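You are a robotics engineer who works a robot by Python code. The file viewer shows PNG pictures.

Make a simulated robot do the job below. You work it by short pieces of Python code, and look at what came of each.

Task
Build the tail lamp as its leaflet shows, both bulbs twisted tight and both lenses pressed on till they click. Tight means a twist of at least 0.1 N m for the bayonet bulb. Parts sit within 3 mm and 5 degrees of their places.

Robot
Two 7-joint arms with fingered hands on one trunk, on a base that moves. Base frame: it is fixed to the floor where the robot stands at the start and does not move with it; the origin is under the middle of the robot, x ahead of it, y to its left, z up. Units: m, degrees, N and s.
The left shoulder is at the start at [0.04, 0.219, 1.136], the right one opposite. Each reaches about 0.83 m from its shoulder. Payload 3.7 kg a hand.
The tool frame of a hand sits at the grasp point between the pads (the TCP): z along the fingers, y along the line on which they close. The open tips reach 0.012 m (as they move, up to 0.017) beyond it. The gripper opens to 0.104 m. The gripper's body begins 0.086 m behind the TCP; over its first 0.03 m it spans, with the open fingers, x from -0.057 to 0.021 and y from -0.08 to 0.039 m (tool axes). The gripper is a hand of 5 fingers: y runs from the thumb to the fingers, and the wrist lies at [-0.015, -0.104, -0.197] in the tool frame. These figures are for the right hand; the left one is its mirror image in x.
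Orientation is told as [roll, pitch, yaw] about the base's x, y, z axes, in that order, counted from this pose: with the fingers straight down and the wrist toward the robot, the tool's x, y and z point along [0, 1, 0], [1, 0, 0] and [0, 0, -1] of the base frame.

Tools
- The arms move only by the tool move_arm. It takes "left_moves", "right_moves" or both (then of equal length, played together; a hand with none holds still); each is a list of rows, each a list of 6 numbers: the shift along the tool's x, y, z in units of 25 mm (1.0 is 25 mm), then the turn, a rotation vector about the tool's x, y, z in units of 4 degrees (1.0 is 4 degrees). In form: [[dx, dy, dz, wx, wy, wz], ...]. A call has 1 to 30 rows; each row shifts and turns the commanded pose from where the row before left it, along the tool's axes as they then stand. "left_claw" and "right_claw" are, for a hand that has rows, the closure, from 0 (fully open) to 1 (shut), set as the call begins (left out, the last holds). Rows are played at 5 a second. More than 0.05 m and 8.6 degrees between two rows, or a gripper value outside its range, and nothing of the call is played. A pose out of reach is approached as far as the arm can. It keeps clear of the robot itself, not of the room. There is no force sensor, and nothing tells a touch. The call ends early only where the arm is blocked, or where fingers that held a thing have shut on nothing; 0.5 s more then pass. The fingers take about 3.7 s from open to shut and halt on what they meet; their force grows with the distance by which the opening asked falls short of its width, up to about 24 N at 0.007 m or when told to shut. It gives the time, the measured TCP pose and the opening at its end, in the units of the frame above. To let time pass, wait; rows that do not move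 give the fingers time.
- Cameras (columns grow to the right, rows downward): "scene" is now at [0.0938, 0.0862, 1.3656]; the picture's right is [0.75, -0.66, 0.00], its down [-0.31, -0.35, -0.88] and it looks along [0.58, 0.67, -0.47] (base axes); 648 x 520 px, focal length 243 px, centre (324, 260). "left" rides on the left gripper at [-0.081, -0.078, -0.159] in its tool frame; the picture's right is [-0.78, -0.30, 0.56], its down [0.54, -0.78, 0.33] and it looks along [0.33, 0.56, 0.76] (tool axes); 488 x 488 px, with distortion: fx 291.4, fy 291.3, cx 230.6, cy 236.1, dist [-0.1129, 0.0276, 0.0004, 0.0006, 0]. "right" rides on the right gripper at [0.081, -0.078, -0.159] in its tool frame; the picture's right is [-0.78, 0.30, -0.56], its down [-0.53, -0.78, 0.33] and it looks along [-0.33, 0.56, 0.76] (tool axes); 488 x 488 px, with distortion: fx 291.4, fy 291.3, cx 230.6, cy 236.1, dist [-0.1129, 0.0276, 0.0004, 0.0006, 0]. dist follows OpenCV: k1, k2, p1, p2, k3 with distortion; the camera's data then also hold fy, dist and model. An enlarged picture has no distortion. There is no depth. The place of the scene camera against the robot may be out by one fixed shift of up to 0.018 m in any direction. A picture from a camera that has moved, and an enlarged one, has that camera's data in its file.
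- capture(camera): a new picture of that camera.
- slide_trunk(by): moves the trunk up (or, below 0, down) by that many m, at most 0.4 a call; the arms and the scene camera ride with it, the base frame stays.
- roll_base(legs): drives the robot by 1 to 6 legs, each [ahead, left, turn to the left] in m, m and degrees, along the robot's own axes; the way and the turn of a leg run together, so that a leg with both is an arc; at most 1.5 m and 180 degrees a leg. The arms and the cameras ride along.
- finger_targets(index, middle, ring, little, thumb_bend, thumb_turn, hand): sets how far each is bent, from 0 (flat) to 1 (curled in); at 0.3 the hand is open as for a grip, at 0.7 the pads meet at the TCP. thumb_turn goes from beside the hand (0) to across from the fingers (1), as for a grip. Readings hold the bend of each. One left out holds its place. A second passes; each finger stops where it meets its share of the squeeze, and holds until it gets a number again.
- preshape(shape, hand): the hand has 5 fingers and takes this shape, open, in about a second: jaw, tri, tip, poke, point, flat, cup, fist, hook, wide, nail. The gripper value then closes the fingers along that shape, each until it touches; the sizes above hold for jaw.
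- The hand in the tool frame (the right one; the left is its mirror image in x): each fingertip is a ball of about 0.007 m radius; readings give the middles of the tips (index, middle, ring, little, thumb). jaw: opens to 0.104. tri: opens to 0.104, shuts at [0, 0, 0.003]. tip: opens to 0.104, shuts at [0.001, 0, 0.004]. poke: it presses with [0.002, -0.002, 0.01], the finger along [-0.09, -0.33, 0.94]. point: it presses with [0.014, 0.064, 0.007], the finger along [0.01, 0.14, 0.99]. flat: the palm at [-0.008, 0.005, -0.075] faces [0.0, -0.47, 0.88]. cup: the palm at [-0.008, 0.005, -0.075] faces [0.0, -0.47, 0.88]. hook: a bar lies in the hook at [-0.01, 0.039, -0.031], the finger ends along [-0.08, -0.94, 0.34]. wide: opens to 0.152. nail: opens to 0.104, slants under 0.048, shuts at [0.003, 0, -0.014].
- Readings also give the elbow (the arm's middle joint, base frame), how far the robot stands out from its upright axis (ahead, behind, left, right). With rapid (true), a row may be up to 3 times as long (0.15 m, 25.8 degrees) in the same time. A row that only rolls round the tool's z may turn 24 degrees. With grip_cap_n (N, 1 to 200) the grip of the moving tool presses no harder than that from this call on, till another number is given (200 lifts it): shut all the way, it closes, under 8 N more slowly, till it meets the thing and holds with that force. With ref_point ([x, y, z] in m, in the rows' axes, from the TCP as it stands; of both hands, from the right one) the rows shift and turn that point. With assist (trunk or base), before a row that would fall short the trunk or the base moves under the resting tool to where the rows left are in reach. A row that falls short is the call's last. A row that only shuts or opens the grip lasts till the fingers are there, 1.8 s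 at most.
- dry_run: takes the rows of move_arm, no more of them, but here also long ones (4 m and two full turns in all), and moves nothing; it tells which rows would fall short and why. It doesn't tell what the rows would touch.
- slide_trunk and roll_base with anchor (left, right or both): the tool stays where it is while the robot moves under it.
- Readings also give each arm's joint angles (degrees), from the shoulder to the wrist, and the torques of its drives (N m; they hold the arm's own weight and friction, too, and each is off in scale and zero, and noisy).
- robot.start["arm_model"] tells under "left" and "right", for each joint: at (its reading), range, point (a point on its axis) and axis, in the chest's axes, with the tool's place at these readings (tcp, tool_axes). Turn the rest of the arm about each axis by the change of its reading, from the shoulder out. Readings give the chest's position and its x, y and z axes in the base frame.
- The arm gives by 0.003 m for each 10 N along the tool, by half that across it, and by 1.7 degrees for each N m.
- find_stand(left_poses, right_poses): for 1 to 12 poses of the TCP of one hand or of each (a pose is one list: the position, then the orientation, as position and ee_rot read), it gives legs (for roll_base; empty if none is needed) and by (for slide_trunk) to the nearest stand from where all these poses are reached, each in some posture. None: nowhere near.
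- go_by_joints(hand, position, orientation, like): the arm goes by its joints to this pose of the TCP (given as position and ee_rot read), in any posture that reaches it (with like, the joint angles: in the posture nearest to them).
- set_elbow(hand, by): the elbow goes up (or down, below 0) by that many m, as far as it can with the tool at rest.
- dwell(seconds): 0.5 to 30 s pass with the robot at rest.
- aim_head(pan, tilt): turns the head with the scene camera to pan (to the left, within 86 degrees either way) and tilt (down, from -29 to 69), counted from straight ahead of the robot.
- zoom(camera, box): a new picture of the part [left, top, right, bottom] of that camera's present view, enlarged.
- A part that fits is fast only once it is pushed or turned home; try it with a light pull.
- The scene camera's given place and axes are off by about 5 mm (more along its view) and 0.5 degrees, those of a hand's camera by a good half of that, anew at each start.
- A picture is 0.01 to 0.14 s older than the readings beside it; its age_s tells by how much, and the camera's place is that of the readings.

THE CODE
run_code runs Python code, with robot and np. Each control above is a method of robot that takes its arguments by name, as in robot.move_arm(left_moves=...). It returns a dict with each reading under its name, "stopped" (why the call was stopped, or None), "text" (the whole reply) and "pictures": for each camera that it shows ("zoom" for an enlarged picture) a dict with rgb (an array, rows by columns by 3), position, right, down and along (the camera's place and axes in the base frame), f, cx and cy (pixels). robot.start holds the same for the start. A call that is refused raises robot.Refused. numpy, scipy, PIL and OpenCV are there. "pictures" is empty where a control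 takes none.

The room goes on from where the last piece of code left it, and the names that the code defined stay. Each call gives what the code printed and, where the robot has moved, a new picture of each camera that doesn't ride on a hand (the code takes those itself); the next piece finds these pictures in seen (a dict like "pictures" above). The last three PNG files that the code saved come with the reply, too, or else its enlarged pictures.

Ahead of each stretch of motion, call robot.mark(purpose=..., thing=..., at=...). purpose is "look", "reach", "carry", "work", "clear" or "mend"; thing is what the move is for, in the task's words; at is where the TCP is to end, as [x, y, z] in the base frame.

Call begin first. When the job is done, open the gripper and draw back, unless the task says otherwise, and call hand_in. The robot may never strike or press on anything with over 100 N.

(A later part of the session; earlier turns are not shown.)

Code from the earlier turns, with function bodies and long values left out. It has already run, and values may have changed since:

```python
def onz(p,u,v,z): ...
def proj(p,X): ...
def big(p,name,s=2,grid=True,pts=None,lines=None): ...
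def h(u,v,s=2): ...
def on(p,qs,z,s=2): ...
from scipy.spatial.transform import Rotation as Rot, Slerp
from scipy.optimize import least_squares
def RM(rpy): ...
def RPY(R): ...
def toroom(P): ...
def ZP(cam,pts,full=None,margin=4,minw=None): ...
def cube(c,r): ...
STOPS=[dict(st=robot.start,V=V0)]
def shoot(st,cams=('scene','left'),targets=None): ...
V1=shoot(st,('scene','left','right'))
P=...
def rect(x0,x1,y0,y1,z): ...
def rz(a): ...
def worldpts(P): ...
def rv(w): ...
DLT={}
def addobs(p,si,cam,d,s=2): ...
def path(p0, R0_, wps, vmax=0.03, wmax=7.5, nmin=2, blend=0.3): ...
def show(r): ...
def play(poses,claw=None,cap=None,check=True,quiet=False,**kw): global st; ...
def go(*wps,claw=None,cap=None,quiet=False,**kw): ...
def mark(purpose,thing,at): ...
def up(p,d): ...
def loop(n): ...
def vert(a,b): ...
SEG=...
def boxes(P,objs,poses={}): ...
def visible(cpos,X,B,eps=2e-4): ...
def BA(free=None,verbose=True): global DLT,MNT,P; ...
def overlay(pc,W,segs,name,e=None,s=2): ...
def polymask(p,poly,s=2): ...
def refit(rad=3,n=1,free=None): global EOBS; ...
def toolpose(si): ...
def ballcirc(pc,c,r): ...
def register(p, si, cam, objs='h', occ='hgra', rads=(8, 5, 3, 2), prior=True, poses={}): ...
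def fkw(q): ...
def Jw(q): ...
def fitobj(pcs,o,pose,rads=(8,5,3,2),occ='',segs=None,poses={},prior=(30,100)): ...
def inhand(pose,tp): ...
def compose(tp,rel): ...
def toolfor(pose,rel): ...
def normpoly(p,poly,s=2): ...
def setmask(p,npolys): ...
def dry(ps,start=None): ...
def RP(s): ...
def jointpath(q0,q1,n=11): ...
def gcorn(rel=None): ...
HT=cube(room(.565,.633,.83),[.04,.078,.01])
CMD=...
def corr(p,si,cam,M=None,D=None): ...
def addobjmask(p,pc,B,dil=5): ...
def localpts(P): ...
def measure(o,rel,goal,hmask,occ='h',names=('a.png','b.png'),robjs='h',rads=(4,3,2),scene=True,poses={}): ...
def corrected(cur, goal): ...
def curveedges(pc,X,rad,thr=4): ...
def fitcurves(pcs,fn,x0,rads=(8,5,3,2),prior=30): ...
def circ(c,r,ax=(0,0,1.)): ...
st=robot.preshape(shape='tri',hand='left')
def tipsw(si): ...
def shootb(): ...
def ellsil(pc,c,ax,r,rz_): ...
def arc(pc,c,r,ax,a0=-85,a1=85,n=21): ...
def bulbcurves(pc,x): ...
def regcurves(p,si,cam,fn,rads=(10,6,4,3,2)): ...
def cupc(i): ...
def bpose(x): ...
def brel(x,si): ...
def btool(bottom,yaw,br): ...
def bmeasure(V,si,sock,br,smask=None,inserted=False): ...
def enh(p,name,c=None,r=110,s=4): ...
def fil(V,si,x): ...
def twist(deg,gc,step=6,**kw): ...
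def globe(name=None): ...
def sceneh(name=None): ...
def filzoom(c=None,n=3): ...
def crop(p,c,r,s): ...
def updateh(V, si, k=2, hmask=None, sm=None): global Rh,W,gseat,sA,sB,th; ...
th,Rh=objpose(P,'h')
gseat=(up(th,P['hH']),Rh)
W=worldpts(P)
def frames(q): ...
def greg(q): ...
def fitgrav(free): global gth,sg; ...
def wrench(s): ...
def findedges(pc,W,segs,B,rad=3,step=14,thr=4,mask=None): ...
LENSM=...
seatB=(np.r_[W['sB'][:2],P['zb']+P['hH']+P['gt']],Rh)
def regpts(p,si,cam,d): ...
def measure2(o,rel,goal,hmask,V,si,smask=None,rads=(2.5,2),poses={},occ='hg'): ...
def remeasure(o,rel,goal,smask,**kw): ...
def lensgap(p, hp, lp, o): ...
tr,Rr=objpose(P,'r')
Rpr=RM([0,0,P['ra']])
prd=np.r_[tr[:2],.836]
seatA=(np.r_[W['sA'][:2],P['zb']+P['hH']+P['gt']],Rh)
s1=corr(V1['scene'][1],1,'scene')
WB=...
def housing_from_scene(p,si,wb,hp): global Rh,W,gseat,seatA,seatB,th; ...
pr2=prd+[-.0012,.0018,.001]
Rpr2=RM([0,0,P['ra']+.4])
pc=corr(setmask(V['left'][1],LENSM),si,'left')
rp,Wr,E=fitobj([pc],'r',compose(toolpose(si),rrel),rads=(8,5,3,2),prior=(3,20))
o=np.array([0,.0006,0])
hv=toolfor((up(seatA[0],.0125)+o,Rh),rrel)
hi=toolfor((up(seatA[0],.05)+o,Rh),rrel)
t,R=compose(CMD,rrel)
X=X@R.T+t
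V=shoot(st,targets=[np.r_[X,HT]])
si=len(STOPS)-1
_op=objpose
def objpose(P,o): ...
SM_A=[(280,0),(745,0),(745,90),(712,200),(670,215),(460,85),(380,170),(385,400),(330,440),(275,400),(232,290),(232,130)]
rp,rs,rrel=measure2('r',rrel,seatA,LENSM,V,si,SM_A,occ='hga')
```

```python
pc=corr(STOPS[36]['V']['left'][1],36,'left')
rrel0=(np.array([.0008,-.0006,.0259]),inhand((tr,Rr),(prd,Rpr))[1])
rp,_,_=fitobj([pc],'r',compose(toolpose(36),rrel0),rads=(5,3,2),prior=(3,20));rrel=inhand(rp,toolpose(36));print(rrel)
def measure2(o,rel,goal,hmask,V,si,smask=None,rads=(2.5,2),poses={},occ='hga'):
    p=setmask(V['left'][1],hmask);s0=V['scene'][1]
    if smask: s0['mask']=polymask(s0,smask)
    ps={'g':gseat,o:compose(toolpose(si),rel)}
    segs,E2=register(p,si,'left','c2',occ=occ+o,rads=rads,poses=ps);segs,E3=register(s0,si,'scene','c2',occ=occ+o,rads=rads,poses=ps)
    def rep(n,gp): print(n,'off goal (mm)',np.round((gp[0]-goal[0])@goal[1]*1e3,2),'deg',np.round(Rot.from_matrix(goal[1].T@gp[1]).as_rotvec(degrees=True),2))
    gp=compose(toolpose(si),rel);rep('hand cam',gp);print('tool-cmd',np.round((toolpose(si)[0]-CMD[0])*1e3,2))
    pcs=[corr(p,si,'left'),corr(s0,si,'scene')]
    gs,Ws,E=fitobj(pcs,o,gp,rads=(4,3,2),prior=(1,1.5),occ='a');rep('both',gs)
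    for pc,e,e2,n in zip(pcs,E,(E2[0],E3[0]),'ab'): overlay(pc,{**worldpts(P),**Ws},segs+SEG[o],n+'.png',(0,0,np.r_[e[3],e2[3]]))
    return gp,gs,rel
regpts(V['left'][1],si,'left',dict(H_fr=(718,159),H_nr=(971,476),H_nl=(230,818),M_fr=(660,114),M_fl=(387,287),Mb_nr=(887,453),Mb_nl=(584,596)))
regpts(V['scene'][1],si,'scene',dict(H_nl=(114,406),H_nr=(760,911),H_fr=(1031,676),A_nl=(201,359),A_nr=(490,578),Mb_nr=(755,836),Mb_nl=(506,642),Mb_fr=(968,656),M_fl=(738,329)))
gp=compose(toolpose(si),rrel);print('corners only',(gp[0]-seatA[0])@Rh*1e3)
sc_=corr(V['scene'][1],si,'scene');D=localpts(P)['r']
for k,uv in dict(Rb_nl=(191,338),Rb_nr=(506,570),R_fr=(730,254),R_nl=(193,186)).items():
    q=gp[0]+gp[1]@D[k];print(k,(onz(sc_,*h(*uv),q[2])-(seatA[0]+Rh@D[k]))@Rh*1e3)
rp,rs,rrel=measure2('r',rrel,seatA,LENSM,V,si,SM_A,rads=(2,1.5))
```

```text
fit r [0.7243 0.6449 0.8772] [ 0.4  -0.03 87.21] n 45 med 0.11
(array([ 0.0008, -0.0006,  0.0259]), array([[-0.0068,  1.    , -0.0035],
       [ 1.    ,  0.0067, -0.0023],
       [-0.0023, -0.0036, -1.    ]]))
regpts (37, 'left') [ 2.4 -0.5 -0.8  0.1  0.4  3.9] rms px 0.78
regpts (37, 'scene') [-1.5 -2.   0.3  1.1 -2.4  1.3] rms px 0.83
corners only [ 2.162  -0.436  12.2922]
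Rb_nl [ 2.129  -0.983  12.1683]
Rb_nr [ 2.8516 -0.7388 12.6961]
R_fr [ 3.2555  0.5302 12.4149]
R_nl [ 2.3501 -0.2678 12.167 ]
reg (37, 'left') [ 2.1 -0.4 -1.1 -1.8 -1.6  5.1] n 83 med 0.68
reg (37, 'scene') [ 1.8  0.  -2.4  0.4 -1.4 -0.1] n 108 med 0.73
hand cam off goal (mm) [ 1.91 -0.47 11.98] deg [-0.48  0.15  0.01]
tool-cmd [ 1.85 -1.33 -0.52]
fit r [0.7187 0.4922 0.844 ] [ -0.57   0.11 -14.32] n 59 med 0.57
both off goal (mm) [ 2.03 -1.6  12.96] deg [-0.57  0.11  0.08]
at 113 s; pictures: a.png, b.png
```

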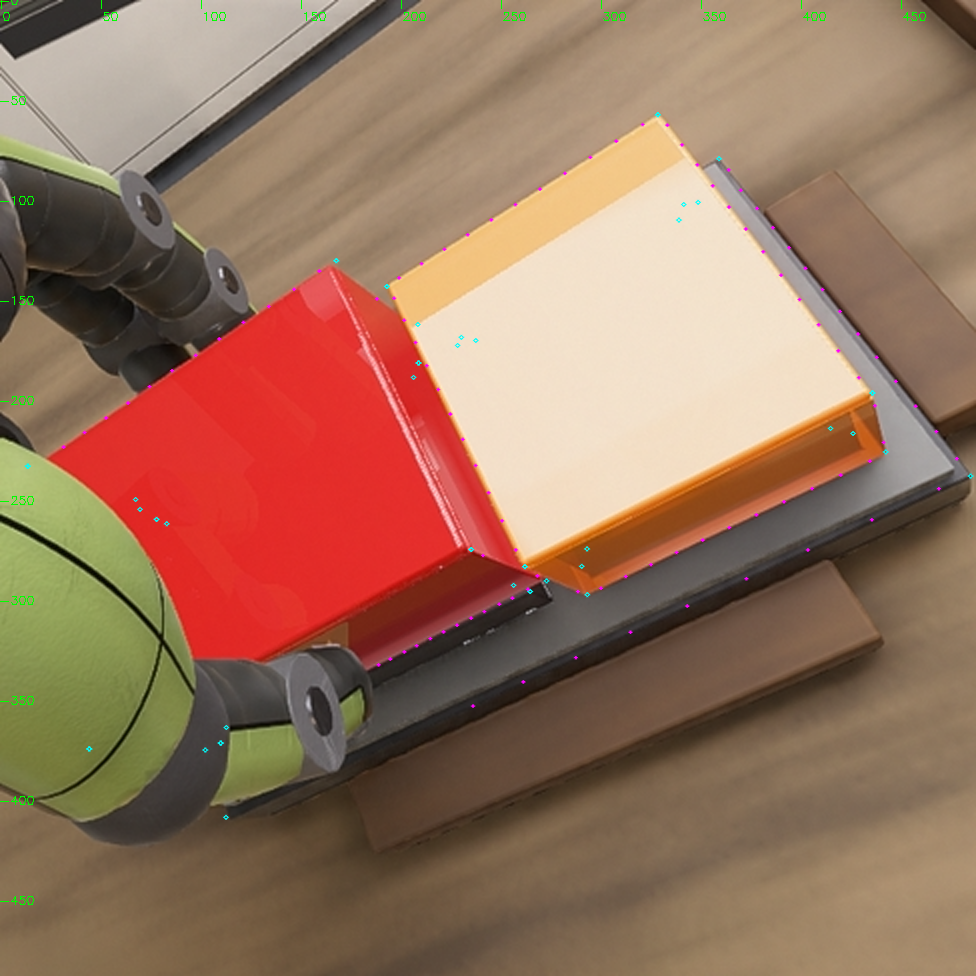

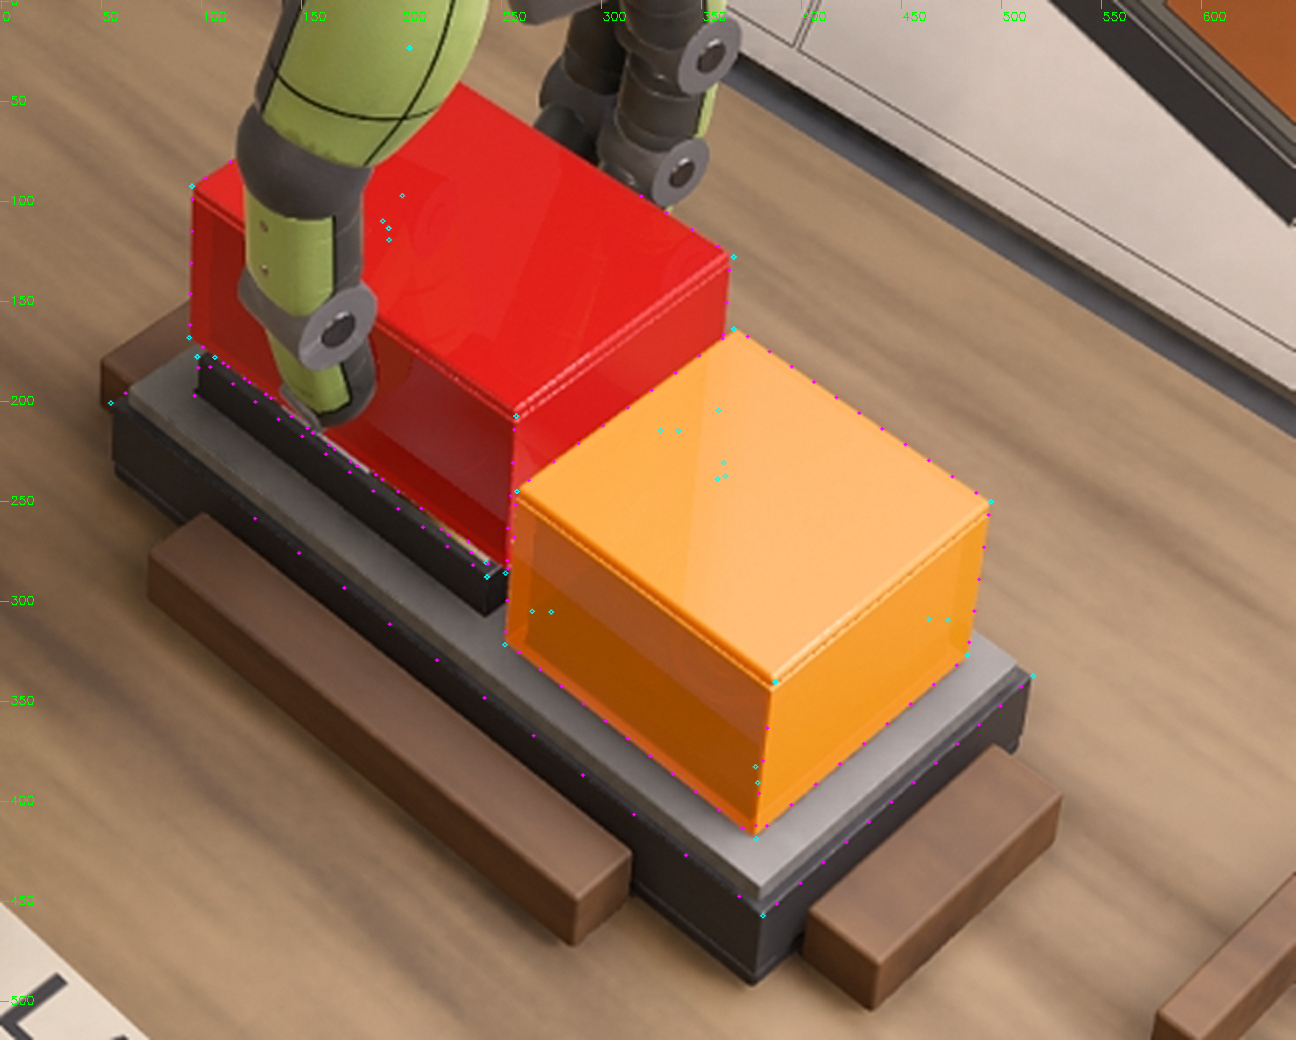

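```python
cur=(seatA[0]+Rh@np.array([.0021,-.0008,.0124]), Rh@rv(np.radians([-.4,.1,0])))
tgt=corrected(cur,(up(seatA[0],.0097),Rh))
print(tgt[0],RPY(tgt[1]),CMD[0])
mark('carry','red lens',up(tgt[0],-0.0097))
go(tgt,vmax=0.004)
rp,rs,rrel=remeasure('r',rrel,seatA,SM_A)
print(wrench(st))
```

```text
[0.7157 0.4951 0.8668] [  0.1961   0.032  -14.0105] [0.7176 0.494  0.8695]
t 114.0 stopped None | pos [0.7157, 0.4932, 0.8664] rot [-0.1, 0.0, -14.3] gap 0.0453
  read-cmd mm [ 0.  -1.9 -0.4] deg [-0.29  0.04 -0.29] chest z 1.1359
  q [33.9, 70.0, -32.6, 96.7, 61.6, -59.7, 20.8] tau [8.75, 10.77, 7.01, 0.99, -0.12, 0.84, 0.12]
  bend [0.51, 0.51, 1.0, 1.0, 0.55, 1.0] tips [[-0.0092, 0.0328, 0.0038], [0.0079, 0.0321, 0.0039], [0.0243, -0.0043, -0.0657], [0.0371, -0.0057, -0.0705], [-0.0017, -0.0329, 0.0032]]
reg (38, 'left') [ 1.1  0.6 -0.5 -1.7 -0.2  4. ] n 77 med 0.44
reg (38, 'scene') [ 2.3 -0.2 -2.6 -0.3 -1.2  1.4] n 90 med 0.63
hand cam off goal (mm) [-0.83  0.18  8.92] deg [ 0.01 -0.17 -0.06]
tool-cmd [ 1.09 -1.34 -0.88]
fit r [0.7165 0.4938 0.8404] [ -0.22  -0.19 -14.2 ] n 69 med 0.48
both off goal (mm) [-0.51 -0.61  9.33] deg [-0.22 -0.19  0.2 ]
(array([-0.77,  0.44,  1.52, -0.07, -0.01,  0.03]), 0.08)
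at 114 s; pictures: scene, a.png, b.png
```

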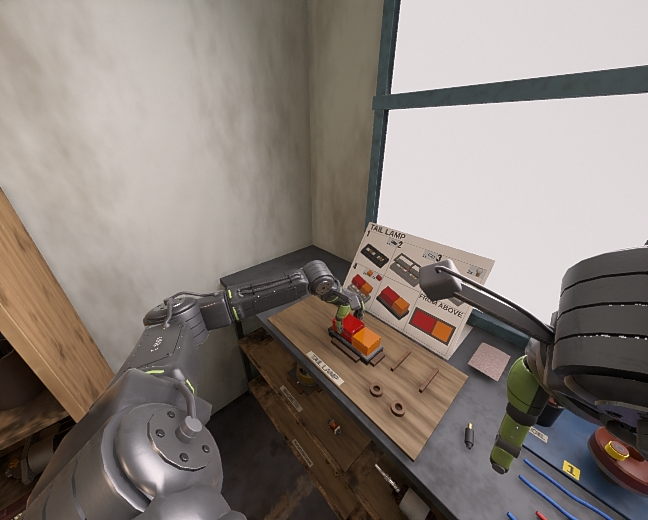

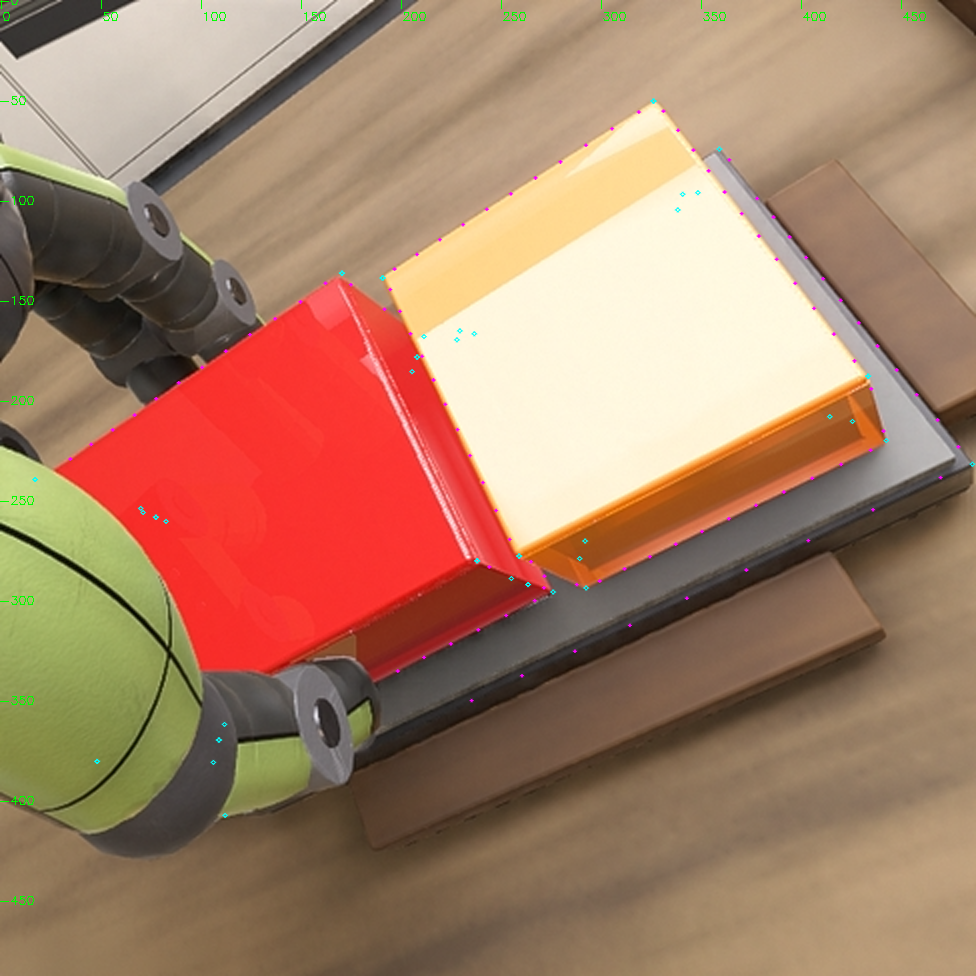

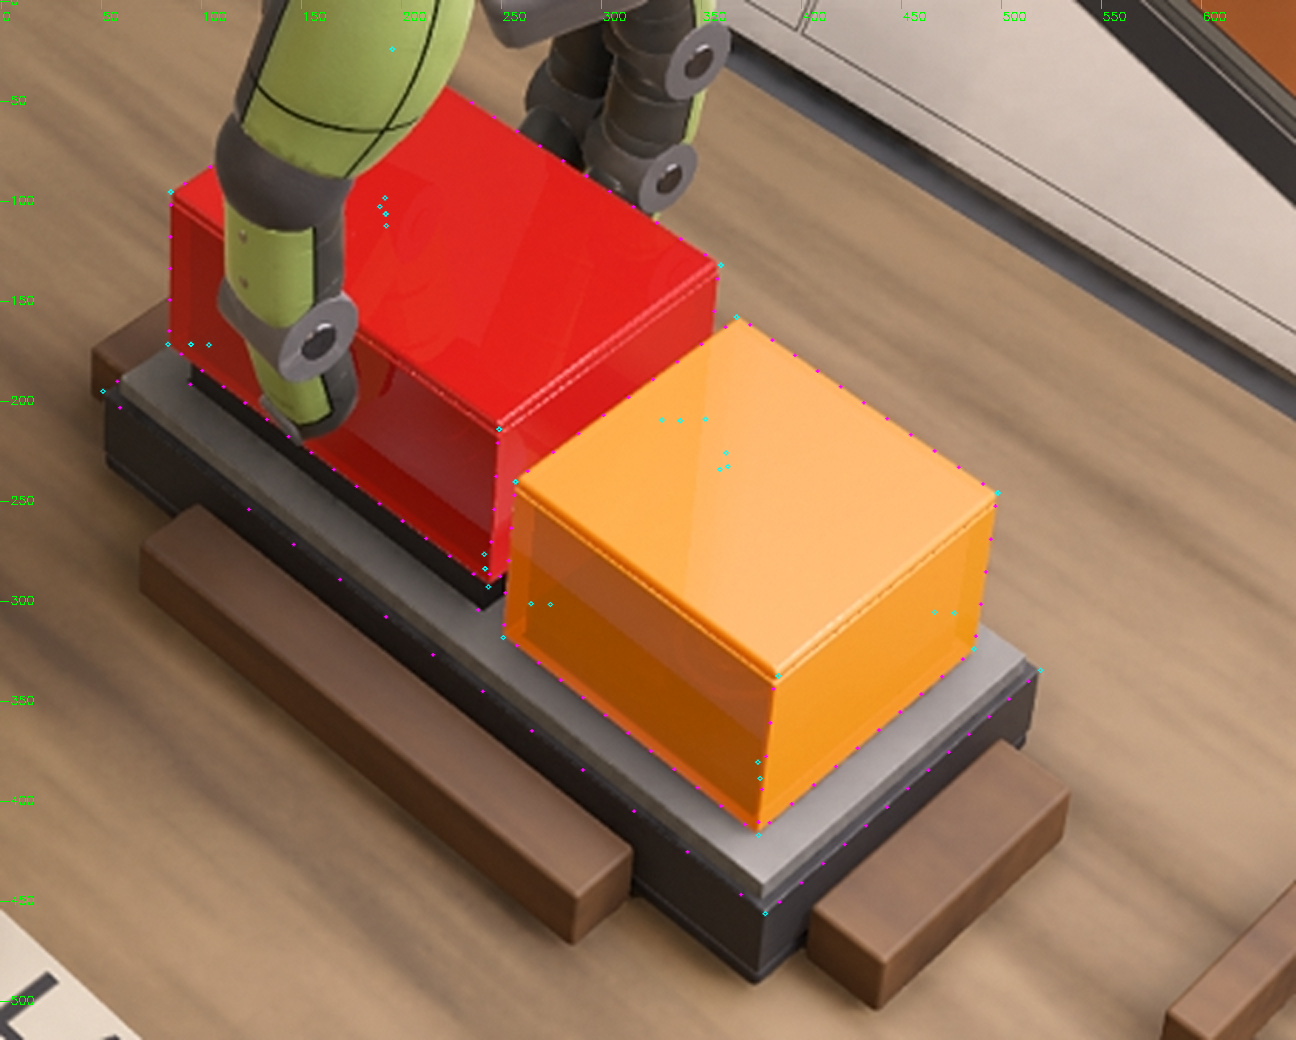

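```python
p1=CMD[0]+Rh@np.array([0.0005,0.0002,-0.0003])
p2=up(p1,-0.0055)
go((p1,CMD[1]),(p2,CMD[1]),vmax=0.002)
rp,rs,rrel=remeasure('r',rrel,seatA,SM_A)
print(wrench(st))
```

```text
t 115.2 stopped None | pos [0.7163, 0.4957, 0.8612] rot [-0.2, 0.0, -14.3] gap 0.0452
  read-cmd mm [0.1 0.5 0.2] deg [-0.39  0.07 -0.29] chest z 1.1359
  q [33.3, 69.8, -32.8, 96.2, 61.3, -58.8, 20.7] tau [8.32, 11.06, 6.58, 1.28, -0.2, 0.87, 0.04]
  bend [0.51, 0.51, 1.0, 1.0, 0.55, 1.0] tips [[-0.0092, 0.0328, 0.0038], [0.0079, 0.0321, 0.0039], [0.0243, -0.0043, -0.0657], [0.0371, -0.0057, -0.0705], [-0.0017, -0.0329, 0.0032]]
reg (39, 'left') [ 1.1 -1.5 -1.1 -1.6 -0.3  3.4] n 79 med 0.56
reg (39, 'scene') [ 2.  -0.4 -2.4  1.3 -1.  -0.2] n 92 med 0.59
hand cam off goal (mm) [-0.33  0.64  3.09] deg [-0.08 -0.17 -0.09]
tool-cmd [ 1.17 -1.04 -0.91]
fit r [0.7171 0.4941 0.8348] [ -0.25  -0.19 -14.31] n 69 med 0.58
both off goal (mm) [-0.03 -0.22  3.74] deg [-0.25 -0.19  0.09]
(array([-0.65,  0.52,  0.82, -0.05, -0.07, -0.05]), 0.08)
at 115 s; pictures: scene, a.png, b.png
```

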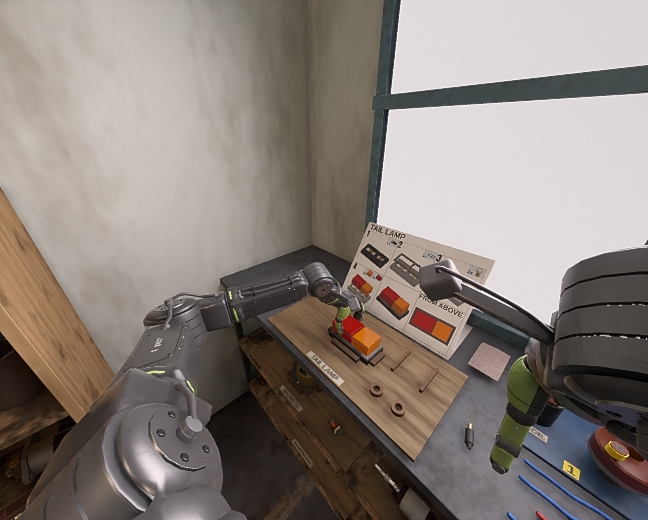

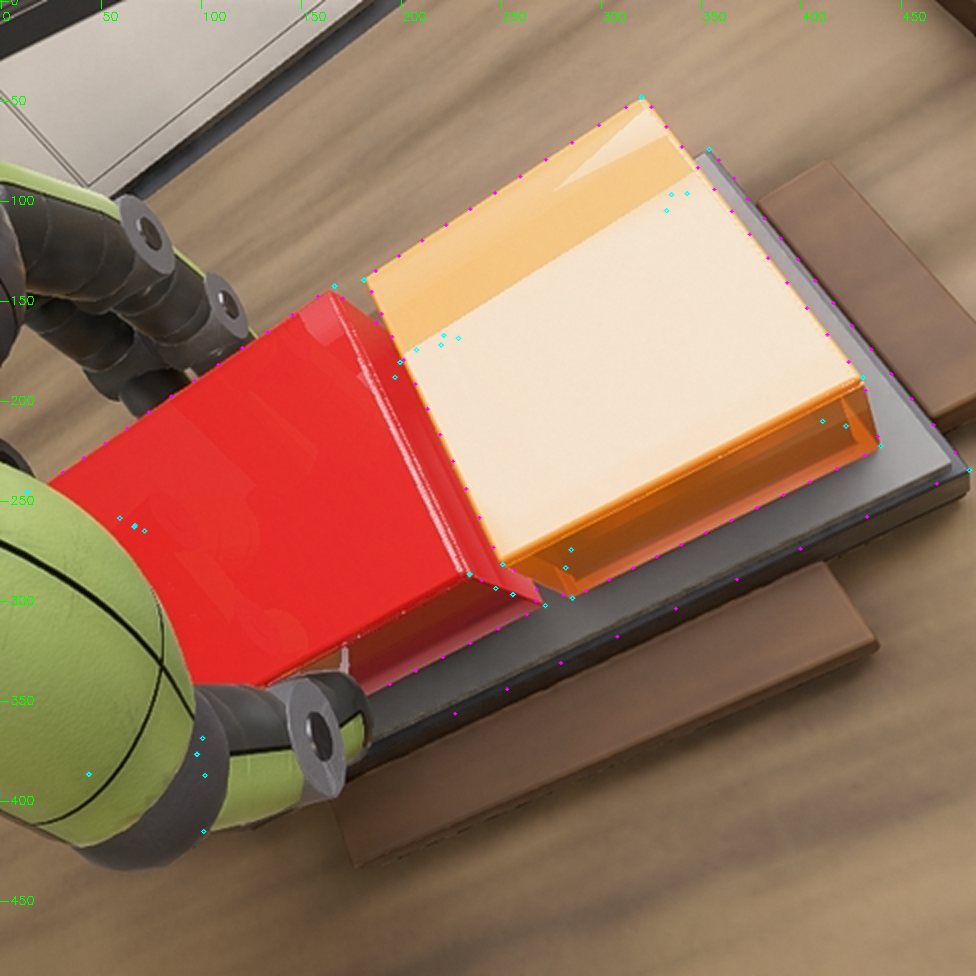

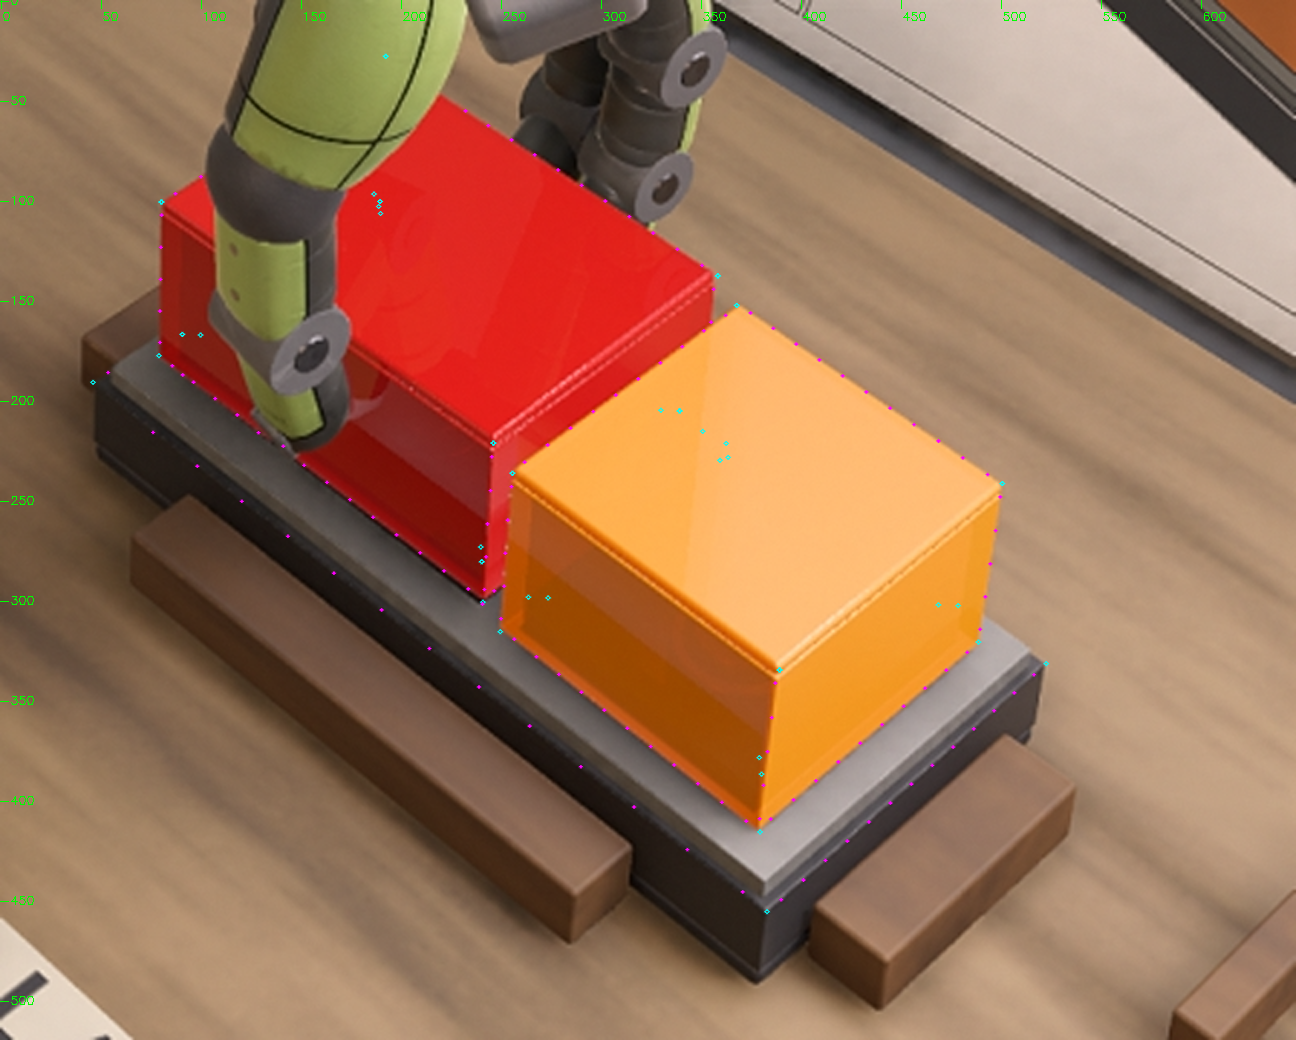

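```python
p_pre=CMD[0].copy()
mark('work','red lens',up(p_pre,-0.0035))
go((up(p_pre,-0.021),CMD[1]),vmax=0.003)
print(wrench(st))
rp,rs,rrel=remeasure('r',rrel,seatA,SM_A)
sceneh('c.png')
```

```text
t 117.1 stopped None | pos [0.7172, 0.4931, 0.8562] rot [0.0, -0.7, -14.2] gap 0.0461
  read-cmd mm [ 1.  -2.1 16.2] deg [-0.37 -0.66 -0.19] chest z 1.1377
  q [32.5, 69.2, -32.8, 95.4, 60.4, -57.2, 20.6] tau [-1.38, 5.57, -2.67, -2.75, -0.38, -0.86, -0.25]
  bend [0.51, 0.51, 1.0, 1.0, 0.55, 1.0] tips [[-0.0088, 0.031, 0.0034], [0.0079, 0.0321, 0.0039], [0.0243, -0.0043, -0.0657], [0.0371, -0.0057, -0.0705], [-0.0003, -0.0333, 0.0034]]
(array([  6.39,  -0.02, -25.34,  -0.01,   0.02,  -0.14]), 0.08)
reg (40, 'left') [-3.6  4.1 -2.8 -0.1  0.1 -0.5] n 21 med 0.54
reg (40, 'scene') [ 2.4 -0.4 -2.6  0.3 -1.2  1.2] n 97 med 0.67
hand cam off goal (mm) [-4.48  2.79 -3.61] deg [ 0.2  -0.83 -0.21]
tool-cmd [-2.64  2.02 13.39]
fit r [0.7126 0.4981 0.83  ] [  0.09  -0.8  -14.42] n 47 med 0.41
both off goal (mm) [-5.33  2.53 -1.09] deg [ 0.09 -0.8  -0.02]
at 117 s; pictures: scene, a.png, b.png, c.png
```

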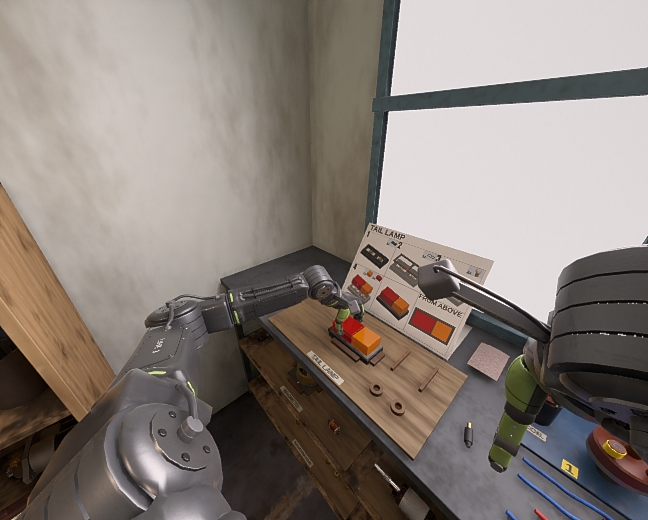

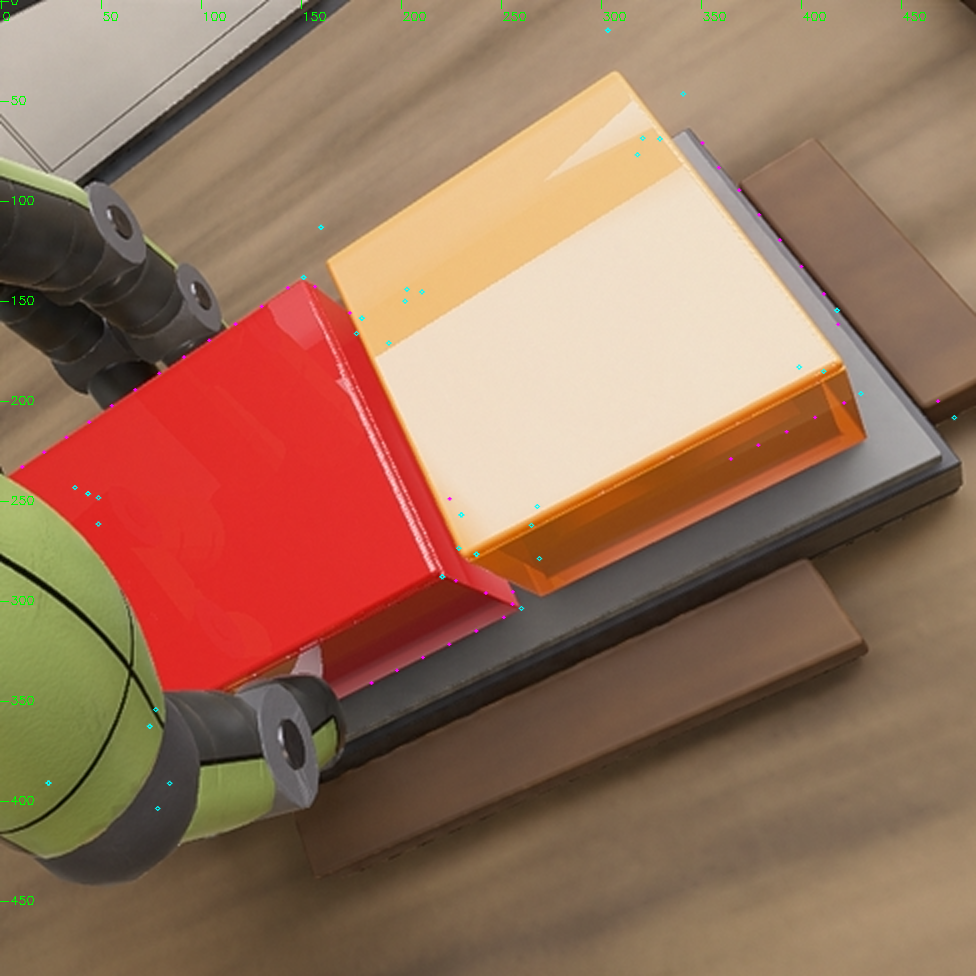

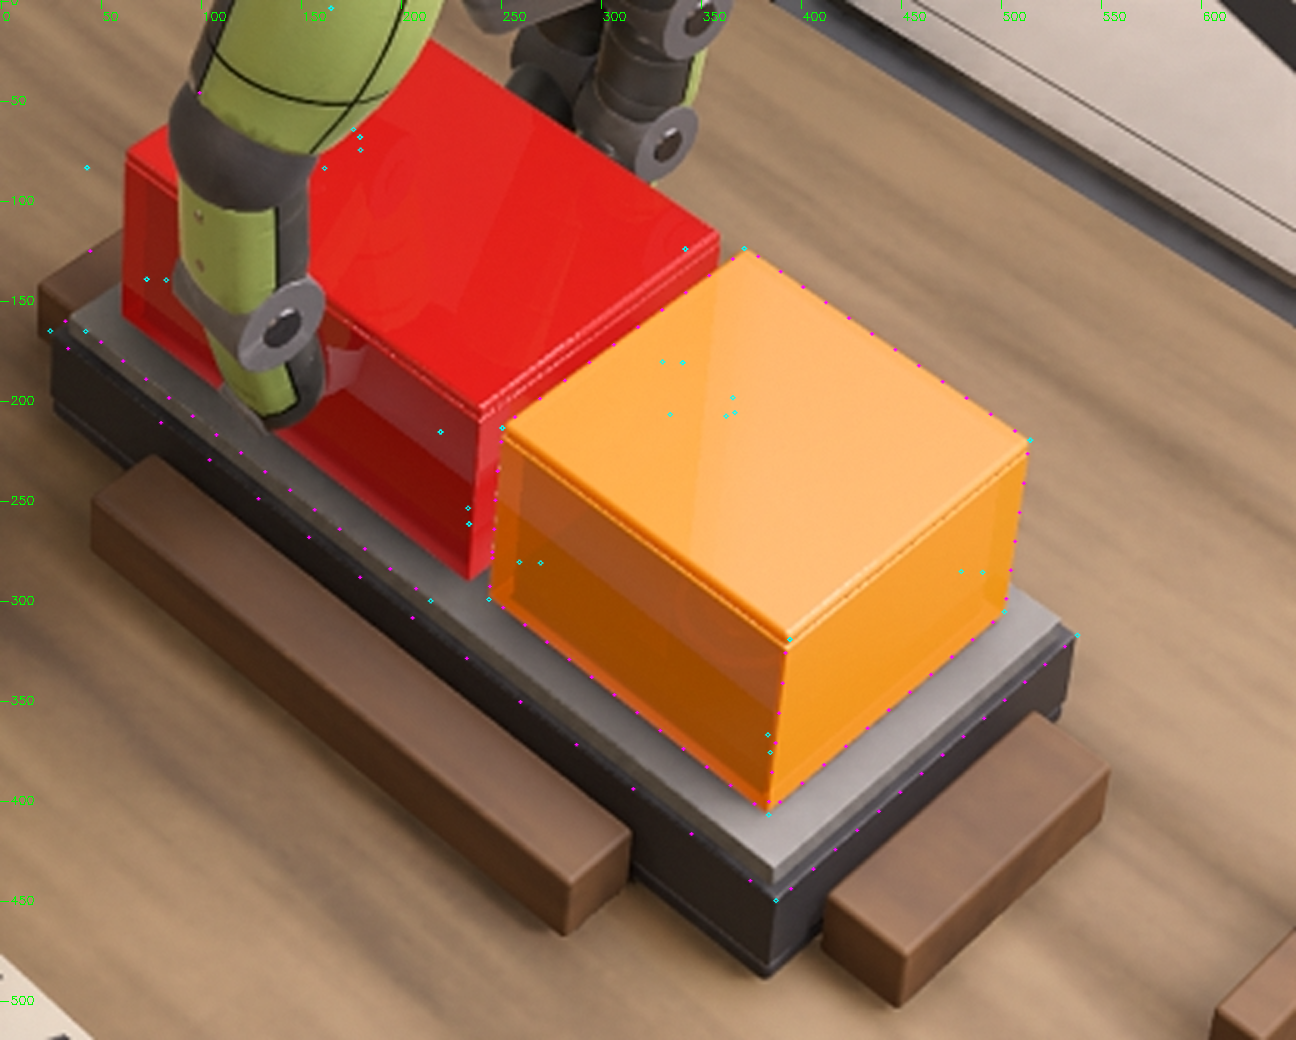

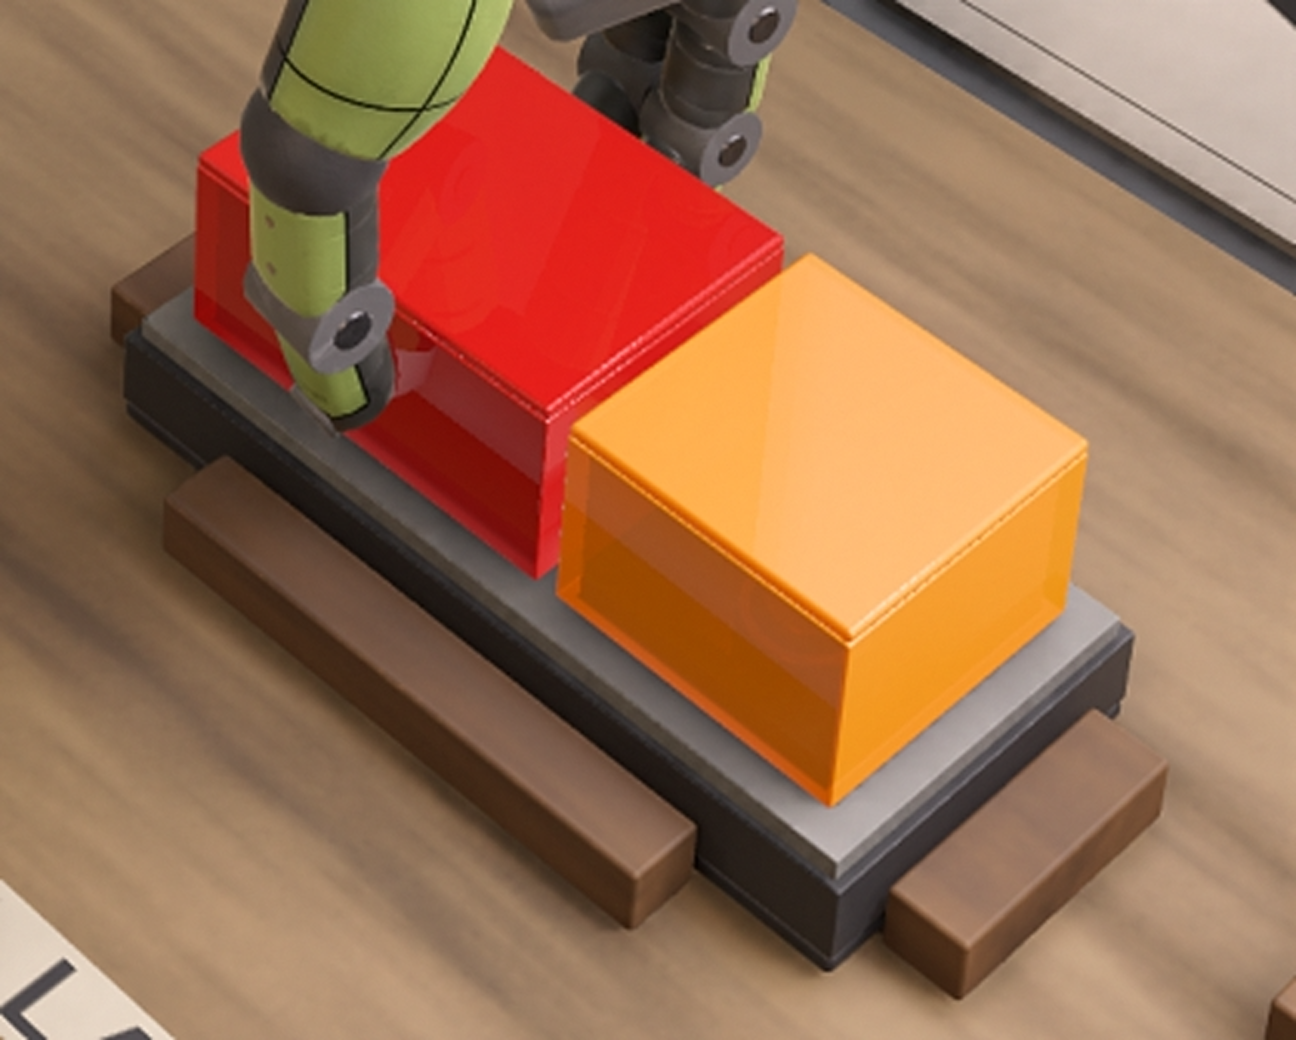

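```python
mark('work','red lens',up(p_pre,-0.0005))
go((up(p_pre,-0.0005),CMD[1]),vmax=0.004)
print(wrench(st))
sceneh('a.png')
pic=robot.capture(camera='left')['pictures']['left']
big(pic,'b.png')
```

```text
t 118.8 stopped None | pos [0.716, 0.4935, 0.8577] rot [0.1, 0.2, -14.2] gap 0.0454
  read-cmd mm [-0.2 -1.7 -2.8] deg [-0.05  0.19 -0.19] chest z 1.1364
  q [32.9, 69.7, -32.7, 96.5, 60.6, -58.7, 21.1] tau [9.84, 10.91, 7.32, 1.0, -0.5, 0.8, -0.07]
  bend [0.51, 0.51, 1.0, 1.0, 0.55, 1.0] tips [[-0.0091, 0.0319, 0.0041], [0.0079, 0.0321, 0.0039], [0.0243, -0.0043, -0.0657], [0.0371, -0.0057, -0.0705], [-0.0003, -0.0333, 0.0034]]
(array([-0.14,  1.18,  2.56,  0.05,  0.01, -0.11]), 0.08)
at 119 s; pictures: scene, a.png, b.png
```

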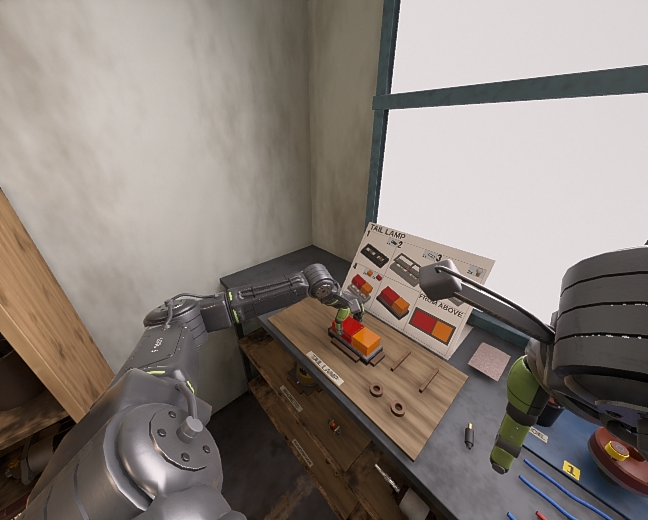

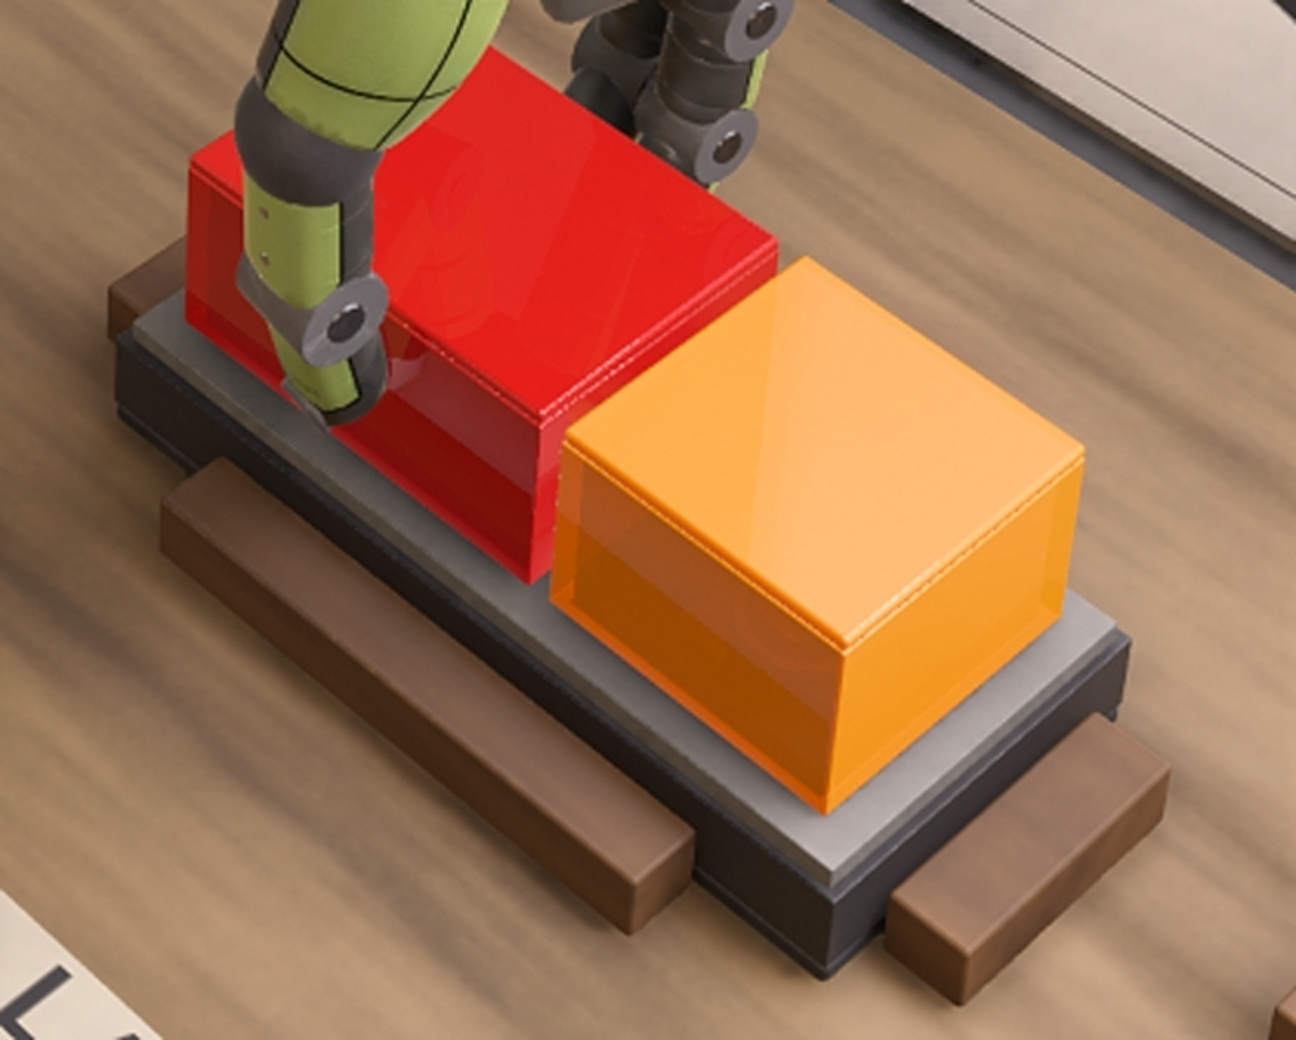

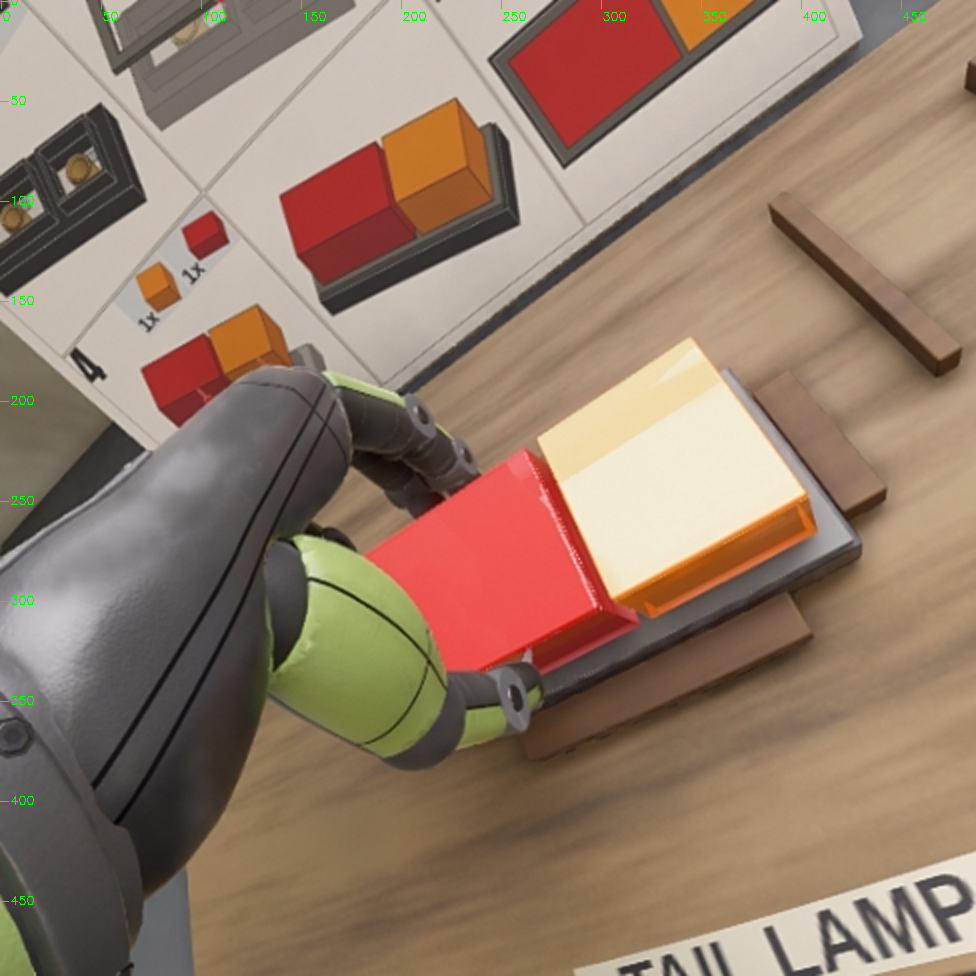

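```python
mark('work','red lens',up(p_pre,0.002))
go((up(p_pre,0.002),CMD[1]),vmax=0.002)
print(wrench(st))
sceneh('a.png')
```

```text
t 119.5 stopped None | pos [0.716, 0.4941, 0.8604] rot [0.2, 0.2, -14.2] gap 0.0454
  read-cmd mm [-0.2 -1.1 -2.6] deg [ 0.04  0.16 -0.19] chest z 1.1365
  q [33.2, 69.6, -32.6, 96.5, 60.8, -59.2, 21.0] tau [10.3, 11.84, 7.99, 1.07, -0.45, 0.95, -0.02]
  bend [0.51, 0.51, 1.0, 1.0, 0.55, 1.0] tips [[-0.0091, 0.0319, 0.0041], [0.0079, 0.0321, 0.0039], [0.0243, -0.0043, -0.0657], [0.0371, -0.0057, -0.0705], [-0.0003, -0.0333, 0.0034]]
(array([-0.78,  1.73,  4.47, -0.03, -0.01, -0.09]), 0.08)
at 120 s; pictures: scene, a.png
```

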